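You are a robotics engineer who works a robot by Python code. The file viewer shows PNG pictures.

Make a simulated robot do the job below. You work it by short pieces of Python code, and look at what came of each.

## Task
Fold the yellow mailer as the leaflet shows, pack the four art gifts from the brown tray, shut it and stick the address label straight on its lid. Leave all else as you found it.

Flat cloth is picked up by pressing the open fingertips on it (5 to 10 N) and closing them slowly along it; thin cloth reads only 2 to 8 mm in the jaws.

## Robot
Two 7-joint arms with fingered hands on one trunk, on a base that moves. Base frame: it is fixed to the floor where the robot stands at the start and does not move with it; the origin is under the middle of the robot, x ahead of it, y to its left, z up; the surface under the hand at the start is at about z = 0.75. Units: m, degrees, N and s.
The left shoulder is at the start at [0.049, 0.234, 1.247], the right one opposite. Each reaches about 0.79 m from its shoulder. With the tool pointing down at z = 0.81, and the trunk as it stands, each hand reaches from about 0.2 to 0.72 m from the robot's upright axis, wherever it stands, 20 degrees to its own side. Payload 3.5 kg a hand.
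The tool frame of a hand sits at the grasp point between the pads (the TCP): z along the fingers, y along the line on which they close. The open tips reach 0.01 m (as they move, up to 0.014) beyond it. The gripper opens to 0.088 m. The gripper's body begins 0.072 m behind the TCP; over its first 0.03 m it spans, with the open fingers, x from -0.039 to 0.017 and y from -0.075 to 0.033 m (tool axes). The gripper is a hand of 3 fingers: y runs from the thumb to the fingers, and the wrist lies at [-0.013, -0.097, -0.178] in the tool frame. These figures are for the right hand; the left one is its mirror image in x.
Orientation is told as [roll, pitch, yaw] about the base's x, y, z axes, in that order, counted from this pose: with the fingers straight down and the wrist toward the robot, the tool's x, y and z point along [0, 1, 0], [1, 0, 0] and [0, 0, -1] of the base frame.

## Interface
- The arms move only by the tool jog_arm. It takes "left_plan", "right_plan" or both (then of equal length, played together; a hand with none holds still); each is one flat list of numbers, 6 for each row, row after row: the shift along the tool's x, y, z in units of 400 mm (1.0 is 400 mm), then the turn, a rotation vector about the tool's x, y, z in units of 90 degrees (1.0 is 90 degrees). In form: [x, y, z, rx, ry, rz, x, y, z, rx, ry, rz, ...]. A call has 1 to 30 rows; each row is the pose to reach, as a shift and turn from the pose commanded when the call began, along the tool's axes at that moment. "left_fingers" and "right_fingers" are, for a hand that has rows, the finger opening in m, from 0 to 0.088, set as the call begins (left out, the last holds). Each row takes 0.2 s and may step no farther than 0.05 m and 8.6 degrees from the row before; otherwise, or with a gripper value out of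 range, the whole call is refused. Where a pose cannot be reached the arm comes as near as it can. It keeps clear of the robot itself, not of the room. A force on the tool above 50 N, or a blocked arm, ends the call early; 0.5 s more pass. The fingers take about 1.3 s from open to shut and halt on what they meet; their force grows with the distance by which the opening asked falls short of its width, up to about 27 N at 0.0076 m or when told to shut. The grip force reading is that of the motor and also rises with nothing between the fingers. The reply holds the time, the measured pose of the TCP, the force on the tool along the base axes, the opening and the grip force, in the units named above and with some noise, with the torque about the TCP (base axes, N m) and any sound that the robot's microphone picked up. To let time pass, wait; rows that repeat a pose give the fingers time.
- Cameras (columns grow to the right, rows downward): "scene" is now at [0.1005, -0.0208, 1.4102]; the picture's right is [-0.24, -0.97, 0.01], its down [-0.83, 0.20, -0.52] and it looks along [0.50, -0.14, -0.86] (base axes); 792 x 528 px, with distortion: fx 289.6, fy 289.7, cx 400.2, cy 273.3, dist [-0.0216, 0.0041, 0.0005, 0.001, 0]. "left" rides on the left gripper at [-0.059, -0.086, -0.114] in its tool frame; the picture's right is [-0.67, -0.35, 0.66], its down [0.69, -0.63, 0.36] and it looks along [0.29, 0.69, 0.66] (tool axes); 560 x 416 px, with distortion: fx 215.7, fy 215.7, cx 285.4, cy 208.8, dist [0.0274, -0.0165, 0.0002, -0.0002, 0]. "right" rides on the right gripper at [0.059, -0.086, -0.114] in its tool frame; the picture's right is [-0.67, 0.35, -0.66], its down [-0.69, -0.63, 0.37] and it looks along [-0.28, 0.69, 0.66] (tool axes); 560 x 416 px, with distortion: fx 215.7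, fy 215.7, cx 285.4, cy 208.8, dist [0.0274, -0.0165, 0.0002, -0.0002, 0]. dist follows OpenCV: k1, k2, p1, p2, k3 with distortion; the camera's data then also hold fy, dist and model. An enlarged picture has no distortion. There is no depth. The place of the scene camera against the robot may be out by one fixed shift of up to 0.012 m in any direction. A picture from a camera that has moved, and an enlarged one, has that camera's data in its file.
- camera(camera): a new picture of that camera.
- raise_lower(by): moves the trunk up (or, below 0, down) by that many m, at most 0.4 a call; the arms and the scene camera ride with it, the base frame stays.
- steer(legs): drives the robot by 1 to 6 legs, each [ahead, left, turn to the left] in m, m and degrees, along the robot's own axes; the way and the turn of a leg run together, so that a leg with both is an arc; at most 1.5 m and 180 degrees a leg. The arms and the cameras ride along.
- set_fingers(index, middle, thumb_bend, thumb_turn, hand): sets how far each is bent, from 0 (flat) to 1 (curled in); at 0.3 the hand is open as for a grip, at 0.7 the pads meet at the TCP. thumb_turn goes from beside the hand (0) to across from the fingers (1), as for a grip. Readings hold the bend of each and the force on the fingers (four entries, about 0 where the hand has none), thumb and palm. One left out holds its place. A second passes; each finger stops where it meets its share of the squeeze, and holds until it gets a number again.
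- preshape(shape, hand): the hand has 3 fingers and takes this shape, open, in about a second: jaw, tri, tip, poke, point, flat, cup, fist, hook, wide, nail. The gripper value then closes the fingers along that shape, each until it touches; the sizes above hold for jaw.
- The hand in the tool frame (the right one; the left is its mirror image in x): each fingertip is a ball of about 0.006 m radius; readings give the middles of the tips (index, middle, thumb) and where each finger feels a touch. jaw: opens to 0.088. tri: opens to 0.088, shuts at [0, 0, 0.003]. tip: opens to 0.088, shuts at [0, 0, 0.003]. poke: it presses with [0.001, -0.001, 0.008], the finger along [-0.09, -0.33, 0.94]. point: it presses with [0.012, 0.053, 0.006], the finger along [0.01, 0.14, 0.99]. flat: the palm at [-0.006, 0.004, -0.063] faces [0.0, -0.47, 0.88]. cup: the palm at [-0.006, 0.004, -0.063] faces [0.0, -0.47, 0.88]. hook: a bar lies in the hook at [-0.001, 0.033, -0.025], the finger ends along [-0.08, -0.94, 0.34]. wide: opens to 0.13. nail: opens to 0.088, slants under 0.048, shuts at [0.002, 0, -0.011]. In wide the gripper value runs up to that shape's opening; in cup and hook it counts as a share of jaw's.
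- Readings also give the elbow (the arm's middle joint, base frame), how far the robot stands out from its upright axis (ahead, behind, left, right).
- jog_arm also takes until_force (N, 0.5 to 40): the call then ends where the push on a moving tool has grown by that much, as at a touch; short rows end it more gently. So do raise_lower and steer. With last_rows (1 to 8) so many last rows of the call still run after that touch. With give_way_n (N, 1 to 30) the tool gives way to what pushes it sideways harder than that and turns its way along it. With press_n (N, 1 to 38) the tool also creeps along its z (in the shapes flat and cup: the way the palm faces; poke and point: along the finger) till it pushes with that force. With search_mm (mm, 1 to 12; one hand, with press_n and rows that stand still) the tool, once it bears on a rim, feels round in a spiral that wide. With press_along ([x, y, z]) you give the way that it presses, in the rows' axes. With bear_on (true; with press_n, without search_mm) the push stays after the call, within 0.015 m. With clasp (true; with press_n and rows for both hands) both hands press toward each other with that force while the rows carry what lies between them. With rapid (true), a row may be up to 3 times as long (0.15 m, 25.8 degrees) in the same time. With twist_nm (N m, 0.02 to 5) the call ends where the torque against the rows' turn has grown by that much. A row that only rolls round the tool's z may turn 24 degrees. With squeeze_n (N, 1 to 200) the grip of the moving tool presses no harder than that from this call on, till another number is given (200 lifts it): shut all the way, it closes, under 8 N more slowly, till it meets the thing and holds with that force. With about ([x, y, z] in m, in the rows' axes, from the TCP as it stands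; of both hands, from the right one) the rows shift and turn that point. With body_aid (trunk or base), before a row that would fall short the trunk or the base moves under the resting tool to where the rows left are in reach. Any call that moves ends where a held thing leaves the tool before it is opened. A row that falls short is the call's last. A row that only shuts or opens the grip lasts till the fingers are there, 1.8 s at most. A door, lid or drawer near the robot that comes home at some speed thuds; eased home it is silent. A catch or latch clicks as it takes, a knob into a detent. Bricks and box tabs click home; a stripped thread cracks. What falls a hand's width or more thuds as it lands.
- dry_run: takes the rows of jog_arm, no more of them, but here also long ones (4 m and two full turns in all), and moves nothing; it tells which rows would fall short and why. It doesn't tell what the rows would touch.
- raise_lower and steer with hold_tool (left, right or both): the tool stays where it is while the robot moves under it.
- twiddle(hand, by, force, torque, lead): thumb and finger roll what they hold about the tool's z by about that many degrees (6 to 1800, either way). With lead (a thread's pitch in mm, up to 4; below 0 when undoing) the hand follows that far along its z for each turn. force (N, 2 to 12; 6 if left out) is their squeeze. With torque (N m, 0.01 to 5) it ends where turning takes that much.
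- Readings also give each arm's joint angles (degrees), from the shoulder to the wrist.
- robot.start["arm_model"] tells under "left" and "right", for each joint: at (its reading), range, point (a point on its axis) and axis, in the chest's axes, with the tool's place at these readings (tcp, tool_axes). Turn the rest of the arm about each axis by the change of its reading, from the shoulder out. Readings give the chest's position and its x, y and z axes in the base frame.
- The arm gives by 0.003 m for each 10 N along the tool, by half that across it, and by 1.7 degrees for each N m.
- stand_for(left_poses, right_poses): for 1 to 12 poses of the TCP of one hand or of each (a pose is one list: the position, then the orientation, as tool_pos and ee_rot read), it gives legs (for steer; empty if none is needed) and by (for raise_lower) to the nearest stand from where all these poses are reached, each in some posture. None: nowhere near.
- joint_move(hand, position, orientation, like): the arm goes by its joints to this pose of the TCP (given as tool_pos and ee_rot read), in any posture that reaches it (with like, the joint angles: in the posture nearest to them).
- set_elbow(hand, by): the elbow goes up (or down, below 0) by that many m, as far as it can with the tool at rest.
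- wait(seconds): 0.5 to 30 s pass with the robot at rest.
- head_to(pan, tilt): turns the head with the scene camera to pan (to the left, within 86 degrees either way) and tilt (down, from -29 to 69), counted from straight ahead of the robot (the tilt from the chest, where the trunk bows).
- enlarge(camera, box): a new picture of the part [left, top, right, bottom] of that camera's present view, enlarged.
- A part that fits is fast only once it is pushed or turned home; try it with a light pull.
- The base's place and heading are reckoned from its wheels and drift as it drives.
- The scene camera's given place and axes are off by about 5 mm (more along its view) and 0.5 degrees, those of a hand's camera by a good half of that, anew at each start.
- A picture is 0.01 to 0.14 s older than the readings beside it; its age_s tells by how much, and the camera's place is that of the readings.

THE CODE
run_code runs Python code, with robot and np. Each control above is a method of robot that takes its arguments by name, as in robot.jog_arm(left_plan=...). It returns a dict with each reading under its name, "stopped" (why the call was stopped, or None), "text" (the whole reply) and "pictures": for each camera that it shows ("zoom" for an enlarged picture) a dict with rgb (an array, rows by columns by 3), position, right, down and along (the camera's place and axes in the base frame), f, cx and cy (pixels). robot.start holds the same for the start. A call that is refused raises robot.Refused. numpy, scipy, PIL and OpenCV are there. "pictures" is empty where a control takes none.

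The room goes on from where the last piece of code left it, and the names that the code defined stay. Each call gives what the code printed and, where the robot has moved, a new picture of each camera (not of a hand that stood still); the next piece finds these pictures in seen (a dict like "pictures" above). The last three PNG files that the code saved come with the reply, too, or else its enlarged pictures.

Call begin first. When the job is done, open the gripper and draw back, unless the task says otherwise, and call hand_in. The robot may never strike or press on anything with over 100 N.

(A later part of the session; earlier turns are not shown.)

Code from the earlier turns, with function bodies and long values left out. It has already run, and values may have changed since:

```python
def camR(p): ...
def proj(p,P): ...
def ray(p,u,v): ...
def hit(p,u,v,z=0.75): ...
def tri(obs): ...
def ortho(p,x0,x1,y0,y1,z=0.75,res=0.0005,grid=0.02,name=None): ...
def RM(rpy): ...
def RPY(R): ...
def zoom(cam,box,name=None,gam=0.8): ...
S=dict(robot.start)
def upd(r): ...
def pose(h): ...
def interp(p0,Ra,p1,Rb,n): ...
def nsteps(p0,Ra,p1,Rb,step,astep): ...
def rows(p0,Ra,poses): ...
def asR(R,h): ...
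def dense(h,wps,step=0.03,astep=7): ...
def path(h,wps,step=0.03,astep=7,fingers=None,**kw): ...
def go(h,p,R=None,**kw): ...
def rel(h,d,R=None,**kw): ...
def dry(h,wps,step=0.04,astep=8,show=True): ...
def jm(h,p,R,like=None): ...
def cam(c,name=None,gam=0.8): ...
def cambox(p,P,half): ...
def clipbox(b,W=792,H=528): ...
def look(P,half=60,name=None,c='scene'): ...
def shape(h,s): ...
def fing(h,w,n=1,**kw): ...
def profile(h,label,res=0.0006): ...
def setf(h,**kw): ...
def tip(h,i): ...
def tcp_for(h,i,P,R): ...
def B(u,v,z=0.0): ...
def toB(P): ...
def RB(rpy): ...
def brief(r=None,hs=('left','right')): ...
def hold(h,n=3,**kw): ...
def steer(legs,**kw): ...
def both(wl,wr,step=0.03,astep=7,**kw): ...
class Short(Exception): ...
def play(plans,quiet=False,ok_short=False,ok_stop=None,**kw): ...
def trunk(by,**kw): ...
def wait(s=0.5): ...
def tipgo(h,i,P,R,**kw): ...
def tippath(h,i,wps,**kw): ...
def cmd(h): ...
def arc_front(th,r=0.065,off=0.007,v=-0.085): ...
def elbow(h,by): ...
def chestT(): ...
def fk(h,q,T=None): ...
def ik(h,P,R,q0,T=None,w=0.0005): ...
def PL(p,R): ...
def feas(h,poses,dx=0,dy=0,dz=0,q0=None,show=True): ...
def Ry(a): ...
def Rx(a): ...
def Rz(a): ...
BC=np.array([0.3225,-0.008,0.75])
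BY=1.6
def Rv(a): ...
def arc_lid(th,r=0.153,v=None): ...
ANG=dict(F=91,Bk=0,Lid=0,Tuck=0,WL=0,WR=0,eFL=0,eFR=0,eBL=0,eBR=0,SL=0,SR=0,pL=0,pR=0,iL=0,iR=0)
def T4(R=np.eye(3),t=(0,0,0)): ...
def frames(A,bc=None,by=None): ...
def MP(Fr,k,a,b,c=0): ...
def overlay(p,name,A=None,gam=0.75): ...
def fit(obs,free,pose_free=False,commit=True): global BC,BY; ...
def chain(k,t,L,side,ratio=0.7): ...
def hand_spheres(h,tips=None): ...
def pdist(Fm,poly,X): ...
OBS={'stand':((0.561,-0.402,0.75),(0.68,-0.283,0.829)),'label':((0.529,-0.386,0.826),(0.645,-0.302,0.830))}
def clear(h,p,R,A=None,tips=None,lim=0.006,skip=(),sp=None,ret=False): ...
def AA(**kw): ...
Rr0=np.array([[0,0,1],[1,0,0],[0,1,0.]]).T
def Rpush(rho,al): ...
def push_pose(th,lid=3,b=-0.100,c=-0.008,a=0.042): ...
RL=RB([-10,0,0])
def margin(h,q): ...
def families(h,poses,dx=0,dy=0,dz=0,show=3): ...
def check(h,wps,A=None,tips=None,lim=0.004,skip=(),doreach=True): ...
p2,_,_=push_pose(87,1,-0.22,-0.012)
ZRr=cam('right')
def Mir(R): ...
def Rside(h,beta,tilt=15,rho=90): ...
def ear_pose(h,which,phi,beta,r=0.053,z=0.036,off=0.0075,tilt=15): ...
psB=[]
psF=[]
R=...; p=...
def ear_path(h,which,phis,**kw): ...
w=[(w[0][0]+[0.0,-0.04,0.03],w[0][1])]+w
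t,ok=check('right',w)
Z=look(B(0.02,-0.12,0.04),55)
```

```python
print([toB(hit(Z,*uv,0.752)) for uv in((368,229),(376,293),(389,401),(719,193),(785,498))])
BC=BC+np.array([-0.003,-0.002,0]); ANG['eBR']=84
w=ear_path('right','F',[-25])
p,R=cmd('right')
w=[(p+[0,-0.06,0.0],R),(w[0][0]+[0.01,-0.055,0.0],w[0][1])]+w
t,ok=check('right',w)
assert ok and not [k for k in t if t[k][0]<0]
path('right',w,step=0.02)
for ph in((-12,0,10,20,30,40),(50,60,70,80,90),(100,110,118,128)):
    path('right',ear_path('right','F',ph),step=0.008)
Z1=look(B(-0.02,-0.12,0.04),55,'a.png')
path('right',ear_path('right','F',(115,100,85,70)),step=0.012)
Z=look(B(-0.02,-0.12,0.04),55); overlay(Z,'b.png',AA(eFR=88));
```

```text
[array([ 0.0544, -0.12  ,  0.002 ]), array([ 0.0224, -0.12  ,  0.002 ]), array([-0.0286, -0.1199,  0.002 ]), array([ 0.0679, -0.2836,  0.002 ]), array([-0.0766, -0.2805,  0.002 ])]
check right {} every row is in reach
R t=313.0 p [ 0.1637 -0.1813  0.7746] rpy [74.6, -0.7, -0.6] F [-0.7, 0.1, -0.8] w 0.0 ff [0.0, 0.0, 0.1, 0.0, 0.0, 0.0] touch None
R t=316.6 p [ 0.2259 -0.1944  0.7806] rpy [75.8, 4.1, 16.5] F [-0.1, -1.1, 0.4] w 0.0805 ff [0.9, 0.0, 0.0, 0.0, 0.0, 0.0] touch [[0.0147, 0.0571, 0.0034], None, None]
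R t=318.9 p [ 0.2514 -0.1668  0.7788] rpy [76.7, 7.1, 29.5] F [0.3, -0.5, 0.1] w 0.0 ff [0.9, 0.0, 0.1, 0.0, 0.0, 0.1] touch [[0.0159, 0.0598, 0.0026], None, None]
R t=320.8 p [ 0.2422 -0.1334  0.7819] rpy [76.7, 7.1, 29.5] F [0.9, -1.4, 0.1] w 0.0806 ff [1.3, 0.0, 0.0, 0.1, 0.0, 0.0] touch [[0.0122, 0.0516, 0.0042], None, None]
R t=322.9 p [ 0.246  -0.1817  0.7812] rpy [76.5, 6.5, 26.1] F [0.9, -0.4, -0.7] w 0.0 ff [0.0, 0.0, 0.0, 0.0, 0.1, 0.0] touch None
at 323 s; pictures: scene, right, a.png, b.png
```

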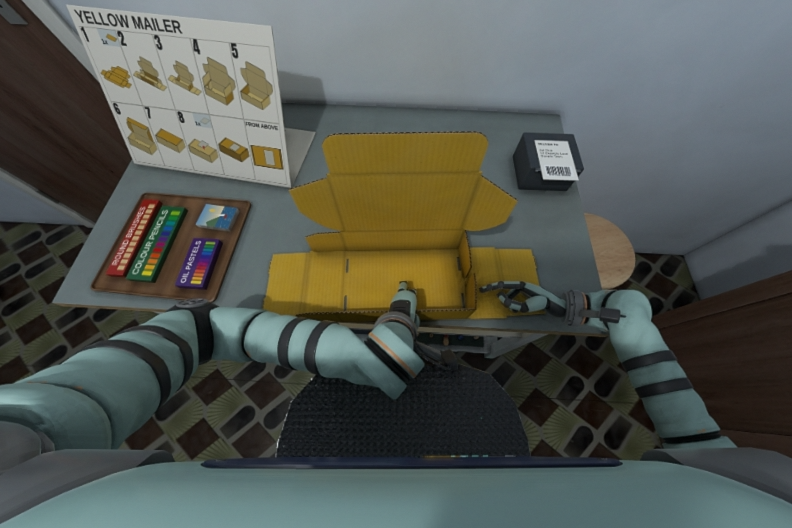

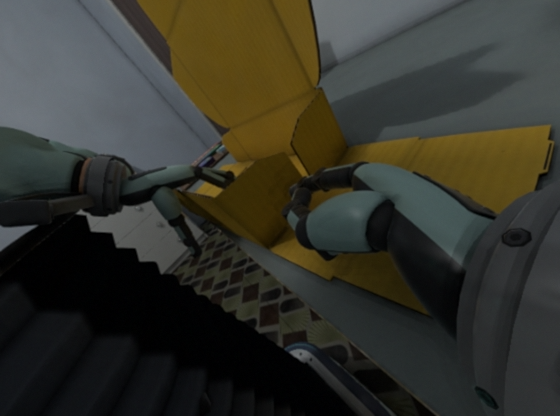

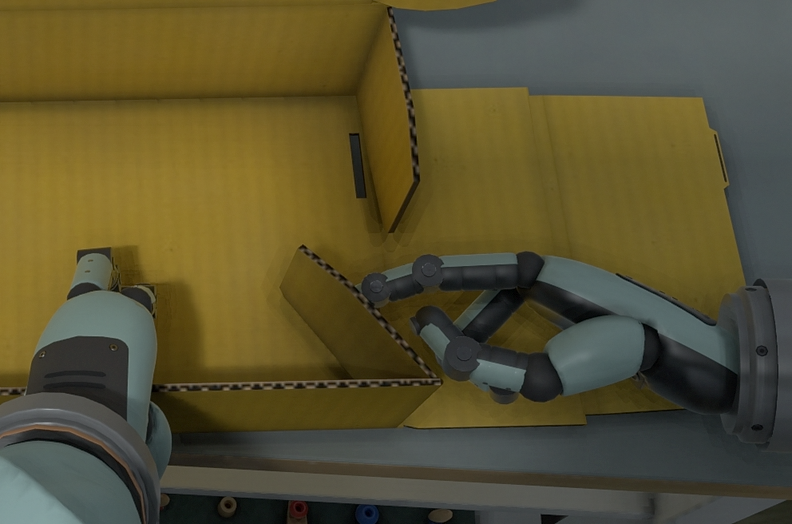

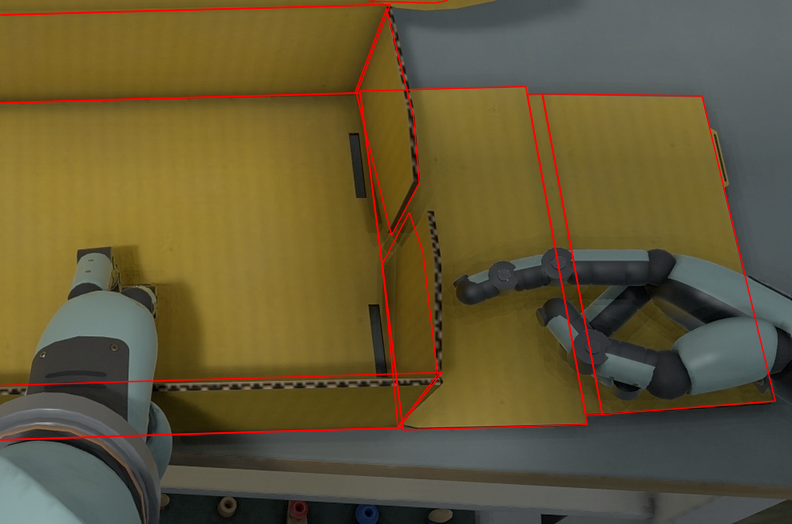

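```python
path('right',ear_path('right','F',(85,100,115,125,134)),step=0.01)
path('right',ear_path('right','F',(120,100,85,70)),step=0.012,quiet=True)
p,R=cmd('right')
path('right',[(p+[0,-0.05,0.01],R),(p+[0.05,-0.07,0.13],R)],quiet=True)
Z=look(B(-0.02,-0.12,0.04),55); overlay(Z,'b.png',AA(eFR=86,F=89))
ANG.update(eFR=86,F=89)
wl=[(B(-0.074,-0.01,0.11),RL),(B(-0.06,0.12,0.14),RB([-5,0,-40])),(B(-0.02,0.24,0.17),RB([0,0,-70]))]
t,ok=check('left',wl)
RR=RB([10,0,0])
families('right',[(B(-0.06,-0.12,0.14),RB([5,0,40])),(B(-0.074,0.01,0.11),RR),(B(-0.074,0.01,0.012),RR)]);
```

```text
R t=325.0 p [ 0.2426 -0.1298  0.7839] rpy [76.7, 7.2, 29.3] F [0.5, -0.8, -0.5] w 0.0806 ff [1.0, 0.1, 0.0, 0.0, 0.0, 0.0] touch [[0.012, 0.0516, 0.0033], None, None]
check left {} left hand would fall short: row 2, 3 (row 2: joint 4 at its end (1 is at the shoulder); short by 0.096 m and 29.0 degrees; another posture of the arm reaches the last pose; with body_aid the robot looks for a place from which the rows are in reach)
fam err 0.0257 margin 3 jump 69 [  13.    3.   -3.  141.  105. -161.   60.] [  19.   21.  -66.  128.   22. -113.  111.]
fam err 0.0257 margin 3 jump 69 [  13.    3.   -3.  141.  105. -161.   60.] [  19.   21.  -66.  128.   22. -113.  111.]
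fam err 0.0257 margin 3 jump 69 [  13.    3.   -3.  141.  105. -161.   60.] [  19.   21.  -66.  128.   22. -113.  111.]
at 329 s; pictures: scene, right, b.png
```

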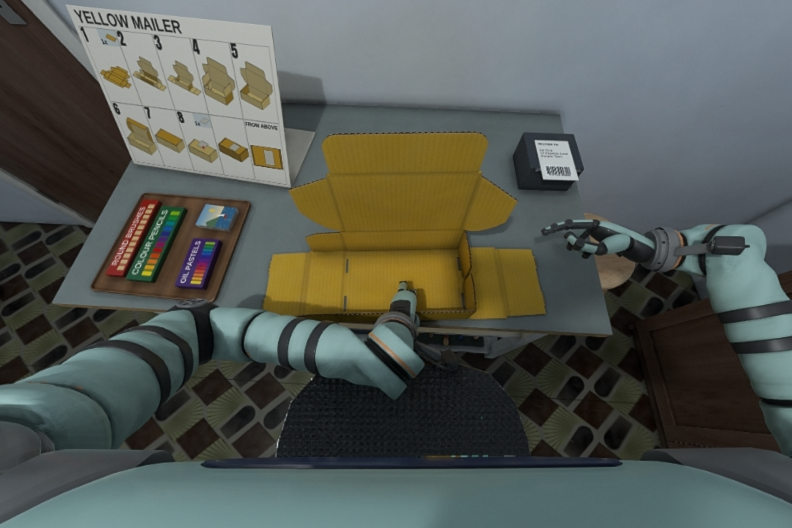

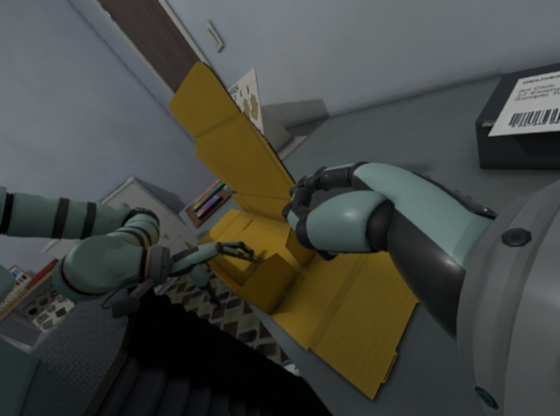

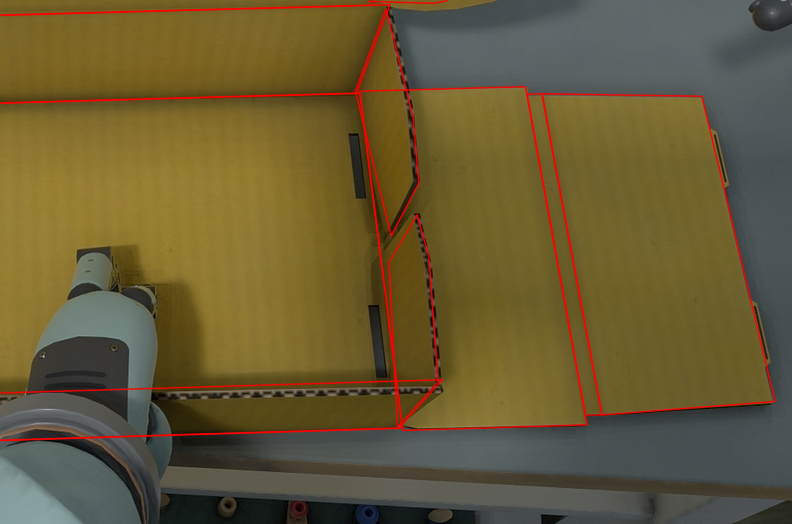

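```python
path('left',[(B(-0.072,-0.01,0.115),RL)],step=0.02)
steer([[-0.07,0,0]])
Z=look(B(0.02,0,0.08),140); overlay(Z,'a.png')
RR=RB([10,0,0])
families('right',[(B(-0.06,-0.12,0.14),RB([5,0,40])),(B(-0.074,0.01,0.11),RR),(B(-0.074,0.01,0.012),RR)]);
wl=[(B(-0.08,0.04,0.125),RB([-5,0,-20])),(B(-0.04,0.12,0.14),RB([-5,0,-40])),(B(-0.02,0.24,0.17),RB([0,0,-70]))]
t,ok=check('left',wl)
```

```text
L t=330.8 p [ 0.2486 -0.0216  0.8604] rpy [-10.2, 1.3, 1.7] F [0.3, -0.3, 1.1] w 0.0877 ff [0.0, 0.0, 0.1, 0.0, 0.0, 0.0] touch None
L t=332.4 p [ 0.1772 -0.0222  0.8604] rpy [-10.2, 1.2, 1.8] F [-0.1, 0.9, -0.2] w 0.0877 ff [0.1, 0.1, 0.0, 0.0, 0.0, 0.0] touch None
R t=332.4 p [ 0.2275 -0.2538  0.9087] rpy [76.5, 6.3, 25.9] F [0.5, -0.2, 0.5] w 0.0806 ff [0.1, 0.0, 0.1, 0.0, 0.1, 0.0] touch None
base [-0.1064, 0.0024, -0.1]
fam err 0.0000 margin 7 jump 49 [  22.   33.  -16.  137.   83. -114.   50.] [  18.   14.  -51.  120.   22. -104.   92.]
fam err 0.0000 margin 7 jump 47 [  24.   38.  -19.  137.   82. -109.   51.] [  19.   15.  -52.  120.   23. -104.   93.]
fam err 0.0000 margin 7 jump 45 [  26.   44.  -23.  137.   81. -101.   52.] [  20.   16.  -53.  120.   24. -105.   95.]
check left {} every row is in reach
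at 332 s; pictures: scene, right, left, a.png
```

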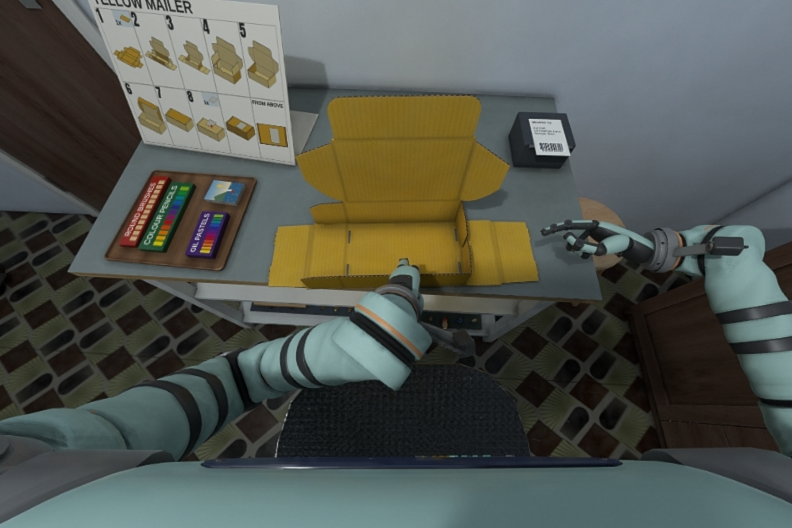

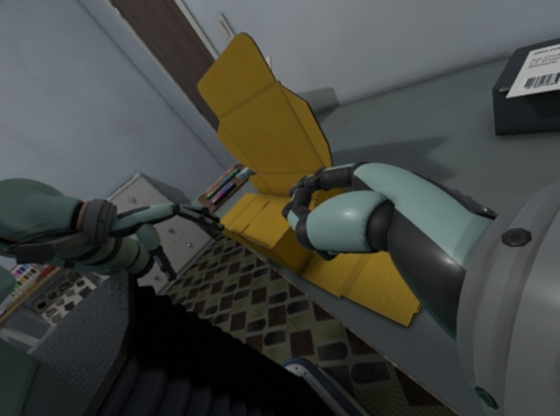

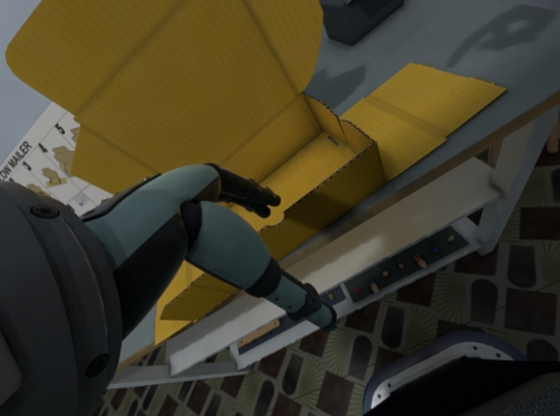

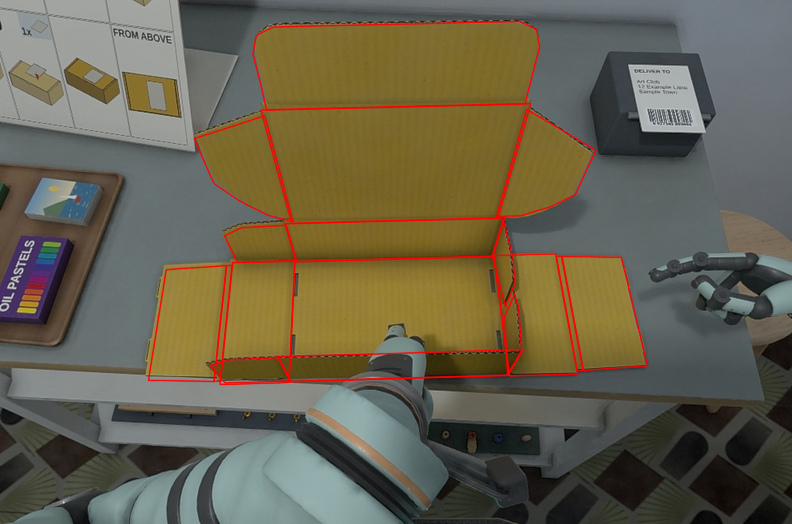

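```python
OBS['tray']=((0.28,0.35,0.75),(0.56,0.66,0.787)); OBS['leaflet']=((0.562,0.235,0.75),(0.80,0.72,1.06))
BY=1.2; BC=np.array([0.3205,-0.009,0.75])
path('left',wl,quiet=True)
shape('left','point')
w=ear_path('left','B',[-15],tilt=24)
F_=families('left',w+ear_path('left','B',[60,125],tilt=24)+ear_path('left','F',[-25,60,130],tilt=24))
jm('left',w[0][0]+[-0.07,0.05,0.15],w[0][1],like=F_[0][4][0][0])
shape('right','jaw'); fing('right',0.088,quiet=True)
jm('right',B(-0.07,-0.14,0.17),RB([5,0,40]),like=[24,38,-19,135,82,-109,51])
wr=[(B(-0.074,-0.03,0.13),RR),(B(-0.074,0.01,0.11),RR),(B(-0.074,0.01,0.018),RR)]
t,ok=check('right',wr)
```

```text
point [0.24, 0.96, 1.0, 0.66] [[-0.0117, 0.0582, -0.0018], [0.008, -0.0066, -0.0434], [-0.0148, 0.028, -0.0233]] 0.0
fam err 0.0000 margin 21 jump 41 [  32.   29.   -4.   60.  128. -105.   28.] [  2.  19.  -4. 105. 108. -89.  37.]
fam err 0.0000 margin 21 jump 43 [ 35.  40. -26.  61. 143. -89.  18.] [ 10.  47. -30. 106. 119. -52.  22.]
fam err 0.0000 margin 14 jump 39 [  32.   25.    3.   60.  125. -110.   31.] [  2.  13.   1. 105. 107. -97.  39.]
L t=338.1 p [0.2978 0.2474 0.9387] rpy [-70.3, 13.7, -32.1] F [-0.1, -0.1, -0.6] w 0.0 ff [0.0, 0.0, 0.0, 0.1, 0.0, 0.1] touch None
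jaw [0.3, 0.34, 0.33, 0.96] [[0.0051, 0.0493, 0.0022], [-0.0095, 0.0457, 0.0028], [0.0018, -0.0456, 0.0029]] 0.082
R t=341.7 p [ 0.2547 -0.1495  0.9194] rpy [4.8, -0.1, 41.5] F [0.2, 0.5, -0.6] w 0.0881 ff [0.0, 0.0, 0.0, 0.0, 0.0, 0.0] touch None
check right {} every row is in reach
at 342 s; pictures: scene, right, left
```

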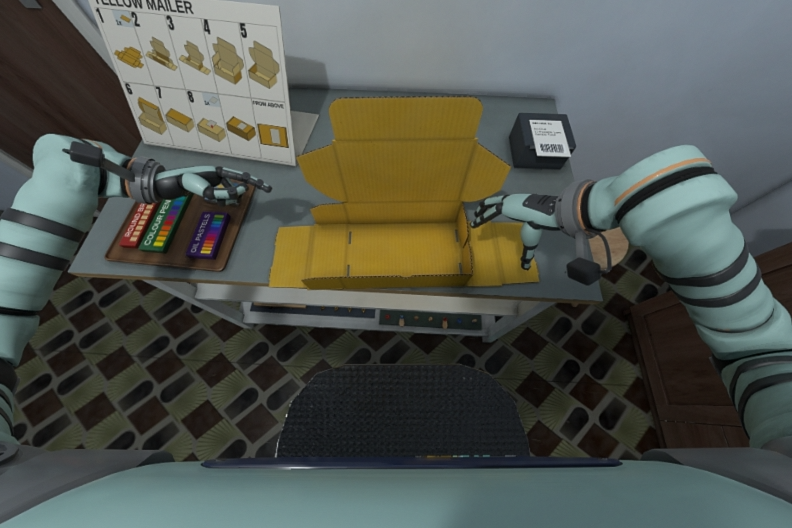

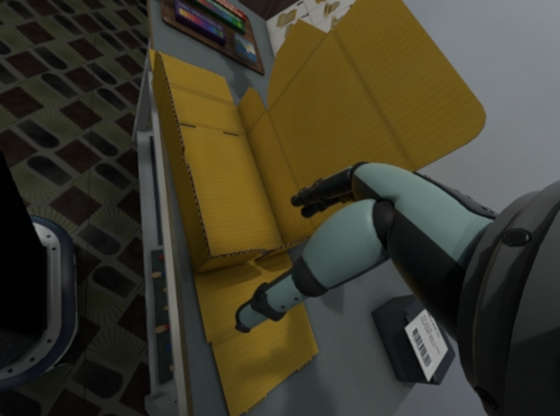

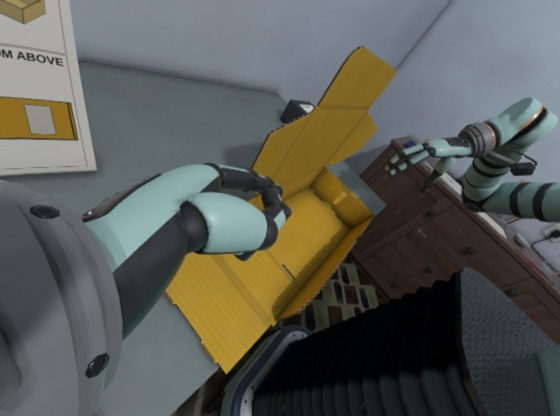

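```python
path('right',wr,step=0.02,quiet=True)
hold('right',8,press_n=14,bear_on=True)
PT={'right':np.array([0.012,0.053,0.0]),'left':np.array([-0.012,0.053,0.0])}
def ear_pose(h,which,phi,beta,r=0.053,z=0.036,off=0.0075,tilt=15):
    s=-1 if h=='right' else 1; k='e'+which+('R' if s<0 else 'L'); A=AA(**{k:phi})
    P=MP(frames(A),k,z if which=='B' else -z,s*r,-off); R=Rside(h,beta,tilt)
    return P-R@PT[h],R,A
w=ear_path('left','B',[-15],tilt=24)
w=[(w[0][0]+[0.0,0.05,0.05],w[0][1])]+w
t,ok=check('left',w)
assert ok and not [k for k in t if t[k][0]<1]
path('left',w,step=0.02)
for ph in((0,10,20,30,40),(50,60,70,80,90),(100,110,118,128)):
    path('left',ear_path('left','B',ph,tilt=24),step=0.008)
path('left',ear_path('left','B',(115,100,85,70),tilt=24),step=0.012)
Z=look(B(0.02,0.12,0.04),55); overlay(Z,'b.png',AA(eBL=86));
```

```text
R t=346.7 p [0.2439 0.0012 0.7625] rpy [9.7, -1.4, 1.0] F [-3.3, -2.4, 14.5] w 0.0872 ff [0.0, 14.6, 0.0, 0.0, 0.0, 0.1] touch [None, [-0.0137, 0.0522, 0.0094], None]
check left {} every row is in reach
L t=349.3 p [0.3742 0.1949 0.7896] rpy [-70.1, 13.9, -31.8] F [-0.1, -0.4, -0.2] w 0.0 ff [0.0, 0.0, 0.1, 0.0, 0.1, 0.0] touch None
L t=352.5 p [0.3208 0.1881 0.7858] rpy [-69.4, 12.2, -28.1] F [0.3, 0.4, 0.6] w 0.0 ff [1.0, 0.1, 0.0, 0.0, 0.0, 0.0] touch [[-0.0132, 0.0514, 0.0053], None, None]
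L t=355.0 p [0.296  0.1447 0.7878] rpy [-68.2, 10.5, -23.5] F [0.1, 1.3, -0.4] w 0.0 ff [0.8, 0.0, 0.0, 0.0, 0.0, 0.0] touch [[-0.0165, 0.057, 0.0036], None, None]
L t=356.9 p [0.3037 0.1088 0.7831] rpy [-67.5, 9.2, -20.4] F [-0.7, 1.7, 0.0] w 0.0 ff [1.1, 0.0, 0.0, 0.0, 0.1, 0.0] touch [[-0.0163, 0.0569, 0.0052], None, None]
L t=358.9 p [0.3017 0.1649 0.7864] rpy [-68.8, 11.2, -25.4] F [-0.9, 0.5, 0.0] w 0.0804 ff [0.0, 0.1, 0.1, 0.0, 0.0, 0.1] touch None
at 359 s; pictures: scene, right, left, b.png
```

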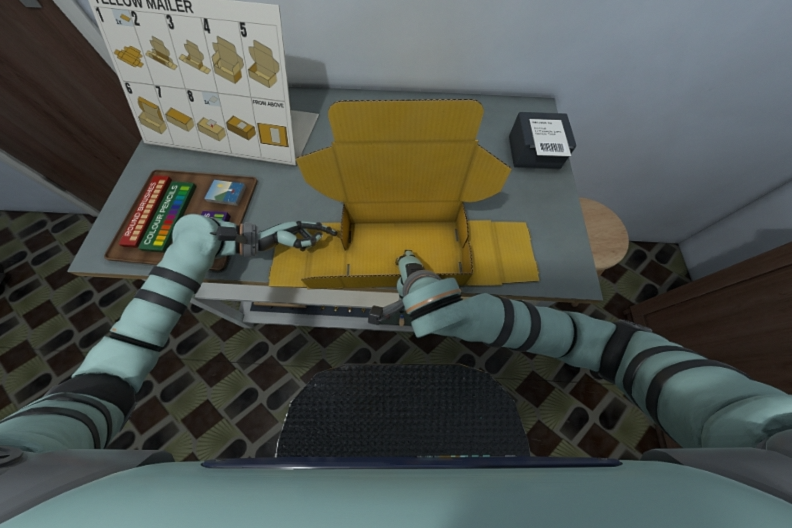

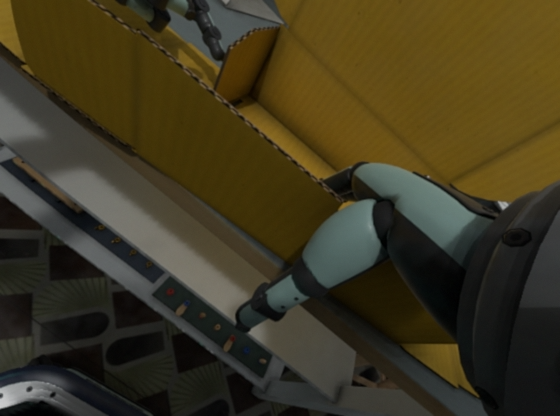

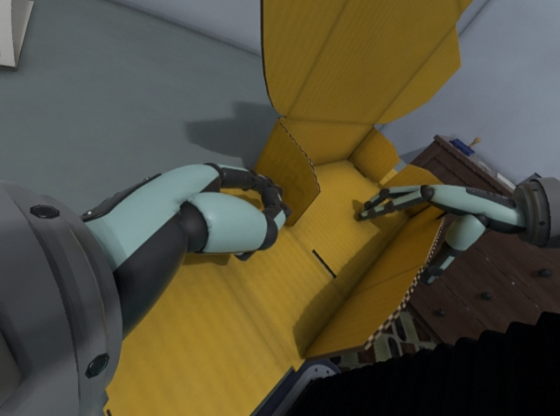

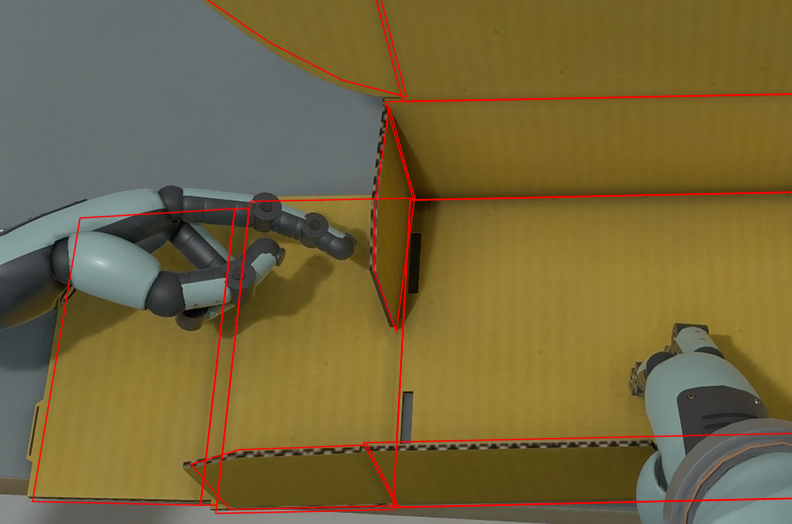

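```python
ANG.update(eBL=86,F=87.5)
w=ear_path('left','F',[-25],tilt=24)
p,R=cmd('left')
w=[(p+[0,0.055,0.015],R),(w[0][0]+[0.01,0.055,0.015],w[0][1])]+w
t,ok=check('left',w)
assert ok and not [k for k in t if t[k][0]<0]
path('left',w,step=0.02)
for ph in((-12,0,10,20,30,40),(50,60,70,80,90),(100,110,120,130)):
    path('left',ear_path('left','F',ph,tilt=24),step=0.008)
path('left',ear_path('left','F',(115,100,85,70),tilt=24),step=0.012)
Z=look(B(-0.02,0.12,0.04),55); overlay(Z,'b.png',AA(eFL=86));
```

```text
check left {} every row is in reach
L t=362.7 p [0.1556 0.158  0.7746] rpy [-65.8, -0.7, 3.1] F [-0.1, 0.1, 0.1] w 0.0804 ff [0.0, 0.1, 0.0, 0.1, 0.0, 0.0] touch None
L t=365.6 p [0.2132 0.173  0.7822] rpy [-66.9, 6.1, -13.0] F [-2.3, -0.8, 0.2] w 0.0002 ff [1.5, 0.0, 0.1, 0.0, 0.0, 0.1] touch [[-0.0163, 0.0568, 0.0052], None, None]
L t=368.9 p [0.244  0.1456 0.7895] rpy [-68.8, 11.5, -25.1] F [-0.5, 1.0, 0.6] w 0.0808 ff [0.9, 0.0, 0.0, 0.0, 0.0, 0.0] touch [[-0.0162, 0.057, 0.0047], None, None]
L t=371.0 p [0.2353 0.1094 0.7893] rpy [-68.7, 10.8, -25.5] F [-0.5, 1.5, 1.1] w 0.0 ff [1.1, 0.0, 0.1, 0.0, 0.0, 0.1] touch [[-0.0118, 0.0509, 0.0042], None, None]
L t=373.1 p [0.2363 0.1615 0.7858] rpy [-67.8, 10.3, -21.9] F [-0.1, -0.1, 1.1] w 0.0 ff [0.0, 0.0, 0.0, 0.0, 0.0, 0.0] touch None
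at 373 s; pictures: scene, left, b.png
```

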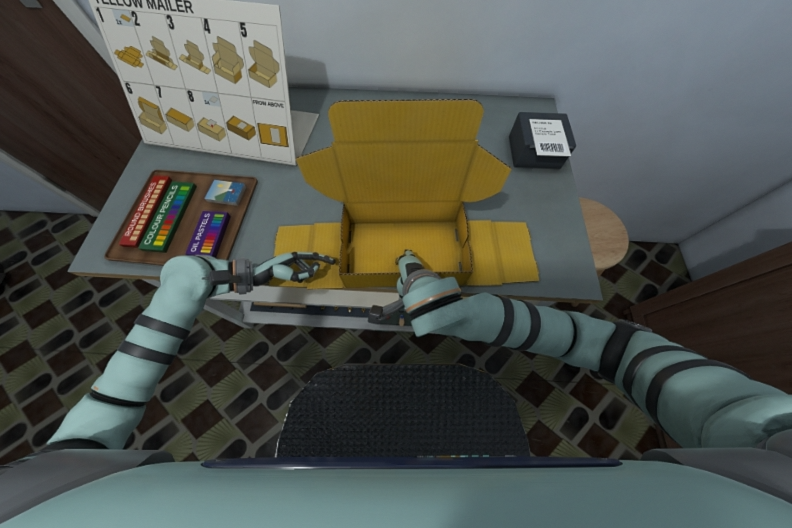

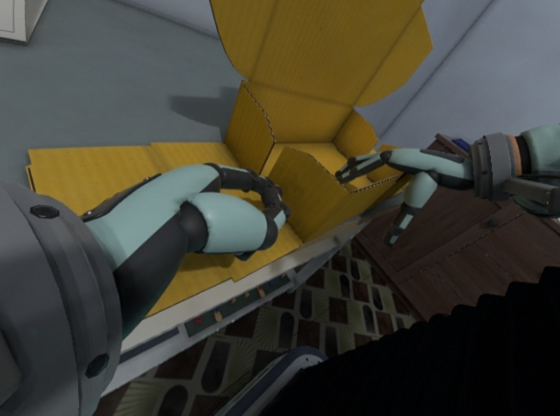

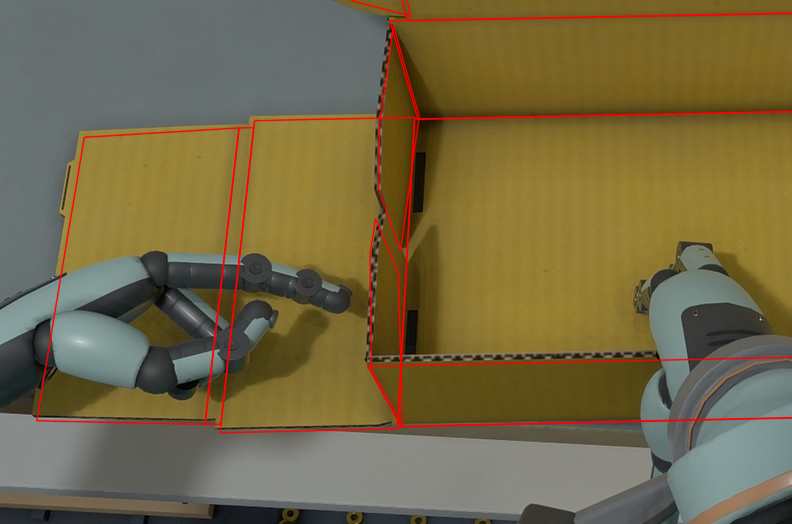

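```python
ANG.update(eFL=88,F=90)
p,R=cmd('left')
path('left',[(p+[0,0.06,0.02],R),(p+[0.0,0.12,0.11],R)],quiet=True)
path('right',[(B(-0.076,0.0,0.05),RR)],step=0.015,quiet=True)
fing('right',0.03,quiet=True)
fing('right',0.0,squeeze_n=15)
p,R=cmd('right')
newC=np.array([0.289,-0.010,0.75]); newY=-3.4
D=Rz(newY-BY)
tgt=newC+D@(p-BC)
path('right',[(p+[0,0,0.002],R),(tgt+[0,0,0.002],D@R),(tgt,D@R)],step=0.005,astep=1)
BC=newC.copy(); BY=newY
Z=look(B(0.02,0,0.05),140); overlay(Z,'a.png');
```

```text
R t=379.3 p [ 0.2454 -0.0111  0.7965] rpy [10.2, 1.4, 1.9] F [-0.2, 0.2, 0.5] w 0.0011 ff [9.0, 4.5, 0.1, 0.0, 13.6, 0.1] touch [[0.0043, 0.0001, 0.0029], [-0.0088, 0.0002, 0.003], [0.0012, -0.0028, 0.0019]]
R t=381.6 p [ 0.2143 -0.006   0.7958] rpy [10.1, 1.5, -2.7] F [0.0, -0.1, -0.8] w 0.0 ff [9.0, 4.6, 0.0, 0.0, 13.8, 0.1] touch [[0.0061, -0.0005, 0.004], [-0.0082, -0.0004, 0.0033], [0.0015, -0.0036, 0.0016]]
at 382 s; pictures: scene, right, left, a.png
```

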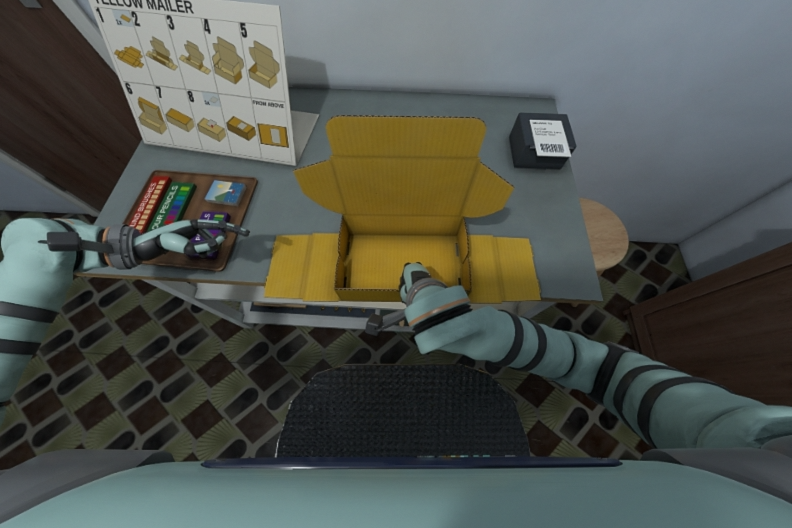

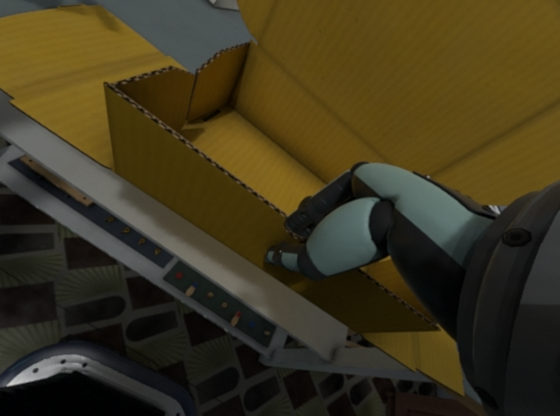

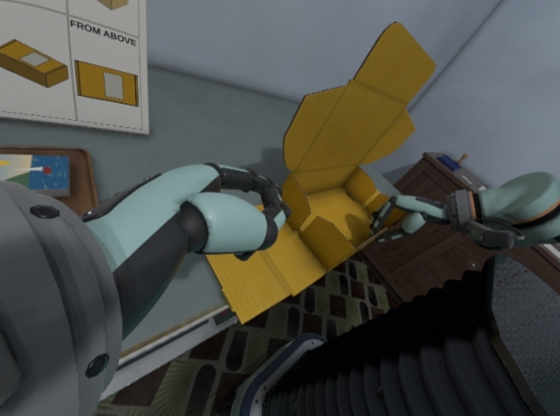

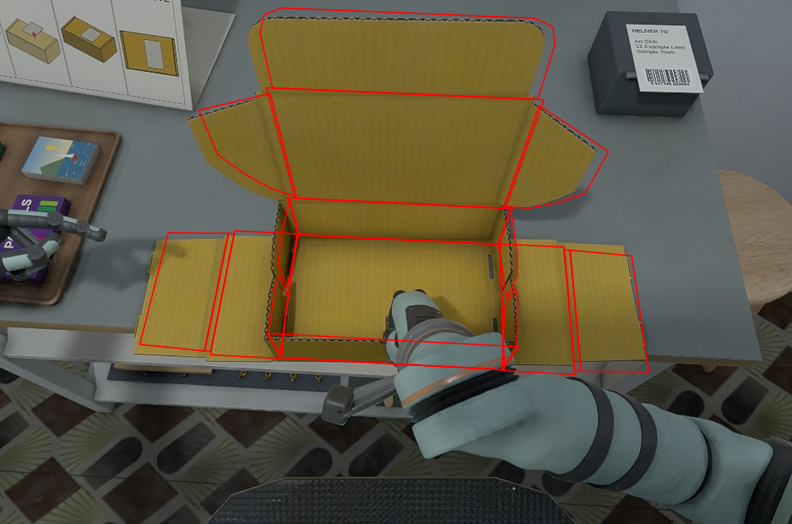

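```python
fing('right',0.088,quiet=True,squeeze_n=200)
Z=look(B(0.02,0,0.05),140)
fit([(Z,'iL',-.0725,.0735,(134,354)),(Z,'iL',.0725,.0735,(157,240)),(Z,'iR',-.0725,-.0735,(648,361)),(Z,'iR',.0725,-.0735,(624,245)),(Z,'SR',.08,-.077,(557,239)),(Z,'SL',-.08,.077,(206,361))],[],True)
RR=RB([10,0,0])
path('right',[(B(-0.074,-0.02,0.04),RR),(B(-0.074,-0.025,0.017),RR)],step=0.015,quiet=True)
hold('right',8,press_n=14,bear_on=True)
Z=look(B(0.02,0,0.05),140); overlay(Z,'a.png');
ZL=cam('left'); overlay(ZL,'b.png');
```

```text
fit {} [289.5449  -5.1663  -0.8979] res [ 1.5  0.   2.4  0.6 -3.1 -0.6 -0.8  0.9 -1.2  0.8  1.2  0.4]
R t=391.6 p [ 0.2139 -0.0284  0.7637] rpy [10.0, -1.3, -1.3] F [-3.4, -2.4, 14.3] w 0.0797 ff [0.0, 15.0, 0.0, 0.0, 0.0, 0.1] touch [None, [-0.0126, 0.0527, 0.0096], None]
at 394 s; pictures: scene, right, a.png, b.png
```

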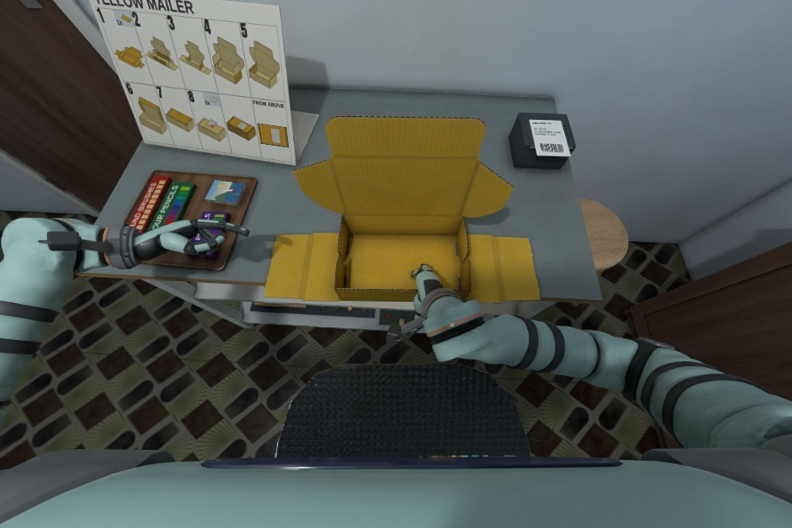

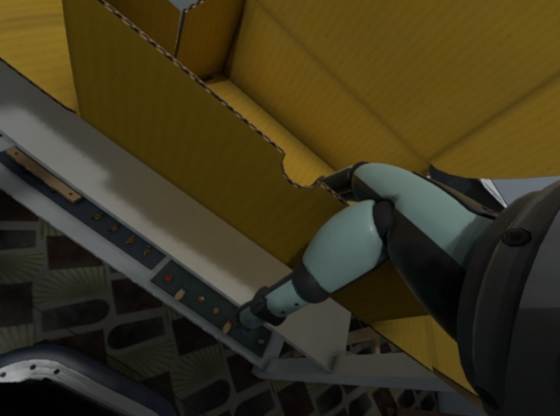

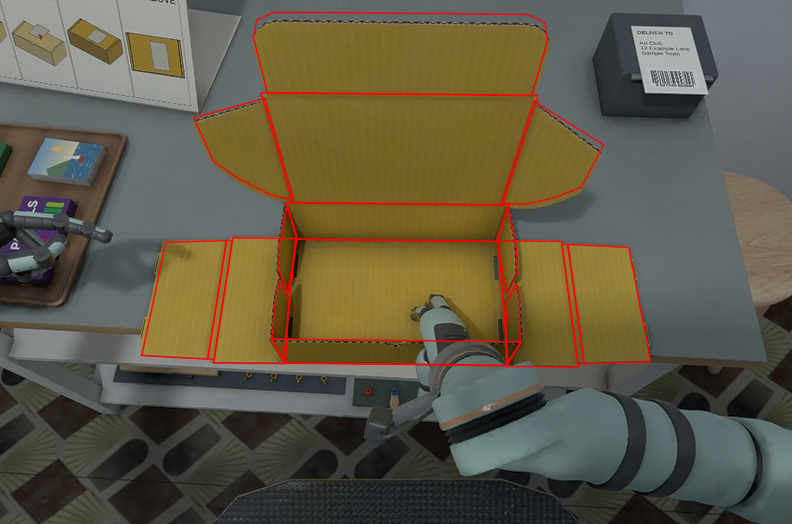

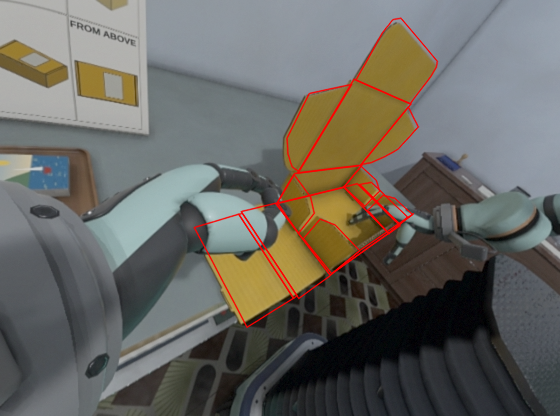

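```python
ANG.update(Bk=90.5,F=89.5)
Rd0=np.array([[-1,0,0],[0,0,1],[0,1,0.]]).T
def Rdown(h,tau,beta):
    R=Rz(beta)@Rx(-(tau+23.6))@Rd0
    return Rz(BY)@(R if h=='right' else Mir(R))
def side_pose(h,Sa,psi,a,tau,beta,b=0.057,off=0.0075):
    s,n=(-1,'R') if h=='right' else (1,'L'); A=AA(**{'S'+n:Sa,'p'+n:psi/2,'i'+n:psi/2})
    P=MP(frames(A),'i'+n,a,s*b,-off); R=Rdown(h,tau,beta)
    return P-R@PT[h],R,A
def sideA(h,t,**kw):
    # t: S angle up to 90, then 90+psi
    Sa=min(t,90); psi=np.interp(t,[0,20,90,270],[0,8,8,180]) if t<=90 else 8+(t-90)
    a=np.interp(t,[0,10,40],[-0.060,-0.060,-0.035]); tau=np.interp(t,[0,40,90,135,180,215],[0,0,12,35,58,80]); beta=np.interp(t,[0,30,90],[-35,-35,-8])
    return side_pose(h,Sa,psi,a,tau,beta,**kw)
tipsP={'left':[[-0.012,0.053,0.0],[0.008,-0.006,-0.045],[-0.015,0.027,-0.023]],'right':[[0.012,0.053,0.0],[-0.008,-0.006,-0.045],[0.015,0.027,-0.023]]}
ps=[]
p,R,A=sideA('left',0,off=0.016); pre=[(p+[-0.035,0.02,0.0],R),(p,R)]
for q,Q in pre: print(clear('left',q,Q,A,tipsP['left'])); ps.append((q,Q))
for t in(0,15,30,50,70,90,120,150,180,205):
    p,R,A=sideA('left',t); ps.append((p,R)); print(t,clear('left',p,R,A,tipsP['left']))
F_=families('left',ps); feas('left',ps,q0=F_[0][4][0][0]); print(S['left_joint angles'])
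```

```text
{}
{'iL:index2': -1, 'iL:index3': 1}
0 {'iL:index2': -7, 'iL:index3': -7, 'iL:indextip': 0}
15 {'iL:index2': -3, 'iL:index3': -3, 'iL:indextip': 0}
30 {'iL:index2': 0, 'iL:index3': 0, 'iL:indextip': 1}
50 {'iL:index2': 5, 'iL:index3': 3, 'iL:indextip': 0}
70 {'iL:index3': 5, 'iL:indextip': 0}
90 {'iL:indextip': 0}
120 {'iL:indextip': 0}
150 {'iL:indextip': 0}
180 {'iL:indextip': 1}
205 {'pL:middle2': 6, 'pL:middle3': 6, 'pL:thumb2': 5, 'pL:thumb3': 5, 'iL:indextip': 0, 'iL:middle2': 6, 'iL:middle3': 6, 'iL:thumb2': 3, 'iL:thumb3': 3}
fam err 0.0000 margin 19 jump 20 [ -3.  28.   2.  55. -71. 111.  12.] [  33.   43.  -36.  120. -145.   95.  127.]
fam err 0.0000 margin 10 jump 25 [ 20.  54. -84.  56.   2. 112. -25.] [ 113.   48. -137.  120.   37.   -6.   53.]
fam err 0.0000 margin 8 jump 24 [ 10.  52. -61.  55. -12. 106. -14.] [ 114.   47. -139.  120.   12.   -5.   78.]
    left [0.197 0.305 0.686] err 0.0000 0.0 [ -3.  28.   2.  55. -71. 111.  12.] elb [-0.08  0.38  0.87] wr [0.09 0.48 0.67]
    left [0.232 0.285 0.686] err 0.0000 0.0 [  1.  25.   2.  54. -72. 106.  16.] elb [-0.06  0.37  0.87] wr [0.13 0.46 0.67]
    left [0.232 0.285 0.695] err 0.0000 0.0 [ -0.  25.   3.  57. -71. 105.  19.] elb [-0.07  0.37  0.87] wr [0.13 0.46 0.68]
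    left [0.236 0.28  0.738] err 0.0000 0.0 [ -6.  25.   6.  72. -70.  96.  31.] elb [-0.1   0.37  0.87] wr [0.13 0.45 0.72]
    left [0.248 0.265 0.774] err 0.0000 0.0 [ -7.  24.   8.  83. -69.  89.  41.] elb [-0.11  0.37  0.87] wr [0.15 0.44 0.76]
    left [0.259 0.235 0.812] err 0.0000 0.0 [ -4.  27.   5.  91. -72.  87.  52.] elb [-0.09  0.38  0.87] wr [0.18 0.42 0.8 ]
    left [0.261 0.196 0.839] err 0.0000 0.0 [ -0.  31.   1.  98. -77.  84.  62.] elb [-0.07  0.4   0.88] wr [0.22 0.39 0.85]
    left [0.265 0.15  0.849] err 0.0000 0.0 [  6.  32.  -6. 100. -82.  83.  69.] elb [-0.03  0.4   0.88] wr [0.25 0.35 0.87]
    left [0.263 0.13  0.851] err 0.0000 0.0 [  9.  36.  -9. 111. -97.  77.  89.] elb [-0.02  0.41  0.89] wr [0.25 0.32 0.93]
    left [0.262 0.115 0.841] err 0.0000 0.0 [  15.   39.  -16.  117. -116.   77.  107.] elb [0.01 0.42 0.9 ] wr [0.25 0.28 0.96]
    left [0.261 0.11  0.824] err 0.0000 0.0 [  23.   41.  -25.  120. -132.   84.  119.] elb [0.05 0.42 0.92] wr [0.26 0.23 0.99]
    left [0.261 0.114 0.813] err 0.0000 0.0 [  33.   43.  -36.  120. -145.   95.  127.] elb [0.1  0.41 0.94] wr [0.26 0.19 1.  ]
[-3.9, 55.4, 7.2, 106.7, 143.4, -83.7, 31.8]
at 394 s; pictures: none, as the robot has not moved
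```

```python
go('left',[0.17,0.37,0.99],None)
q=ik('left',np.array([0.17,0.37,0.96]),pre[0][1],[0,40,0,110,-75,70,60])[0]; print(q)
jm('left',[0.17,0.37,0.96],pre[0][1],like=q); print(S['left_joint angles'])
w=[([0.165,0.34,0.80],pre[0][1]),([0.17,0.32,0.70],pre[0][1])]+pre[:1]
t,ok=check('left',w,tips=tipsP['left'],lim=0.01)
```

```text
L t=397.9 p [0.1714 0.3696 0.9892] rpy [-67.9, 10.2, -21.7] F [0.0, -0.8, 0.8] w 0.0 ff [0.1, 0.0, 0.0, 0.0, 0.0, 0.0] touch None
[-26.0628  36.4447  33.3038 109.4845 -55.1108  89.2885  63.962 ]
L t=402.1 p [0.169  0.3701 0.96  ] rpy [-0.4, -66.6, -55.7] F [0.1, -0.1, 0.0] w 0.0 ff [0.0, 0.0, 0.0, 0.0, 0.0, 0.1] touch None
[-35.5, 52.0, 24.6, 109.4, -33.8, 81.7, 48.9]
check left {} every row is in reach
at 403 s; pictures: scene, left
```

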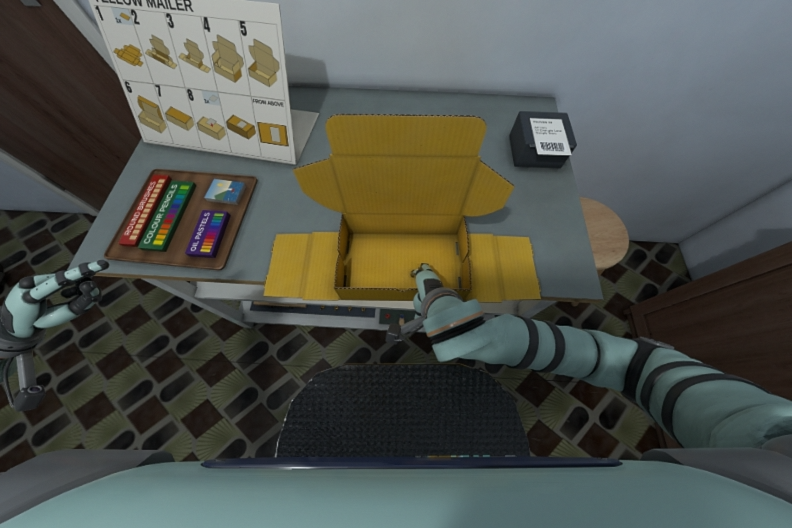

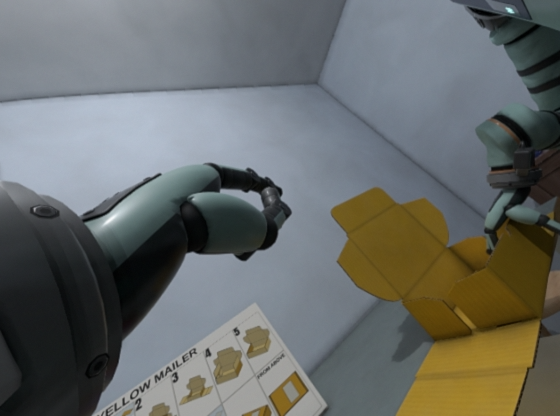

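```python
path('left',w,step=0.025)
zoom('left',[120,60,440,300],'a.png',0.6)
go('left',pre[1][0]+[-0.003,0,-0.002],pre[1][1],step=0.006,until_force=3)
zoom('left',[120,60,440,300],'b.png',0.6);
Z=look(B(-0.05,0.25,0.0),50,'c.png')
```

```text
L t=408.4 p [0.1982 0.306  0.6856] rpy [0.3, -66.4, -56.3] F [0.8, -0.2, -0.5] w 0.0 ff [0.0, 0.0, 0.0, 0.0, 0.1, 0.0] touch None
L t=411.6 p [0.2285 0.2842 0.6849] rpy [0.1, -66.3, -55.7] F [0.5, -0.1, 0.2] w 0.0 ff [0.1, 0.0, 0.1, 0.0, 0.1, 0.0] touch None
at 414 s; pictures: scene, left, a.png, b.png, c.png
```

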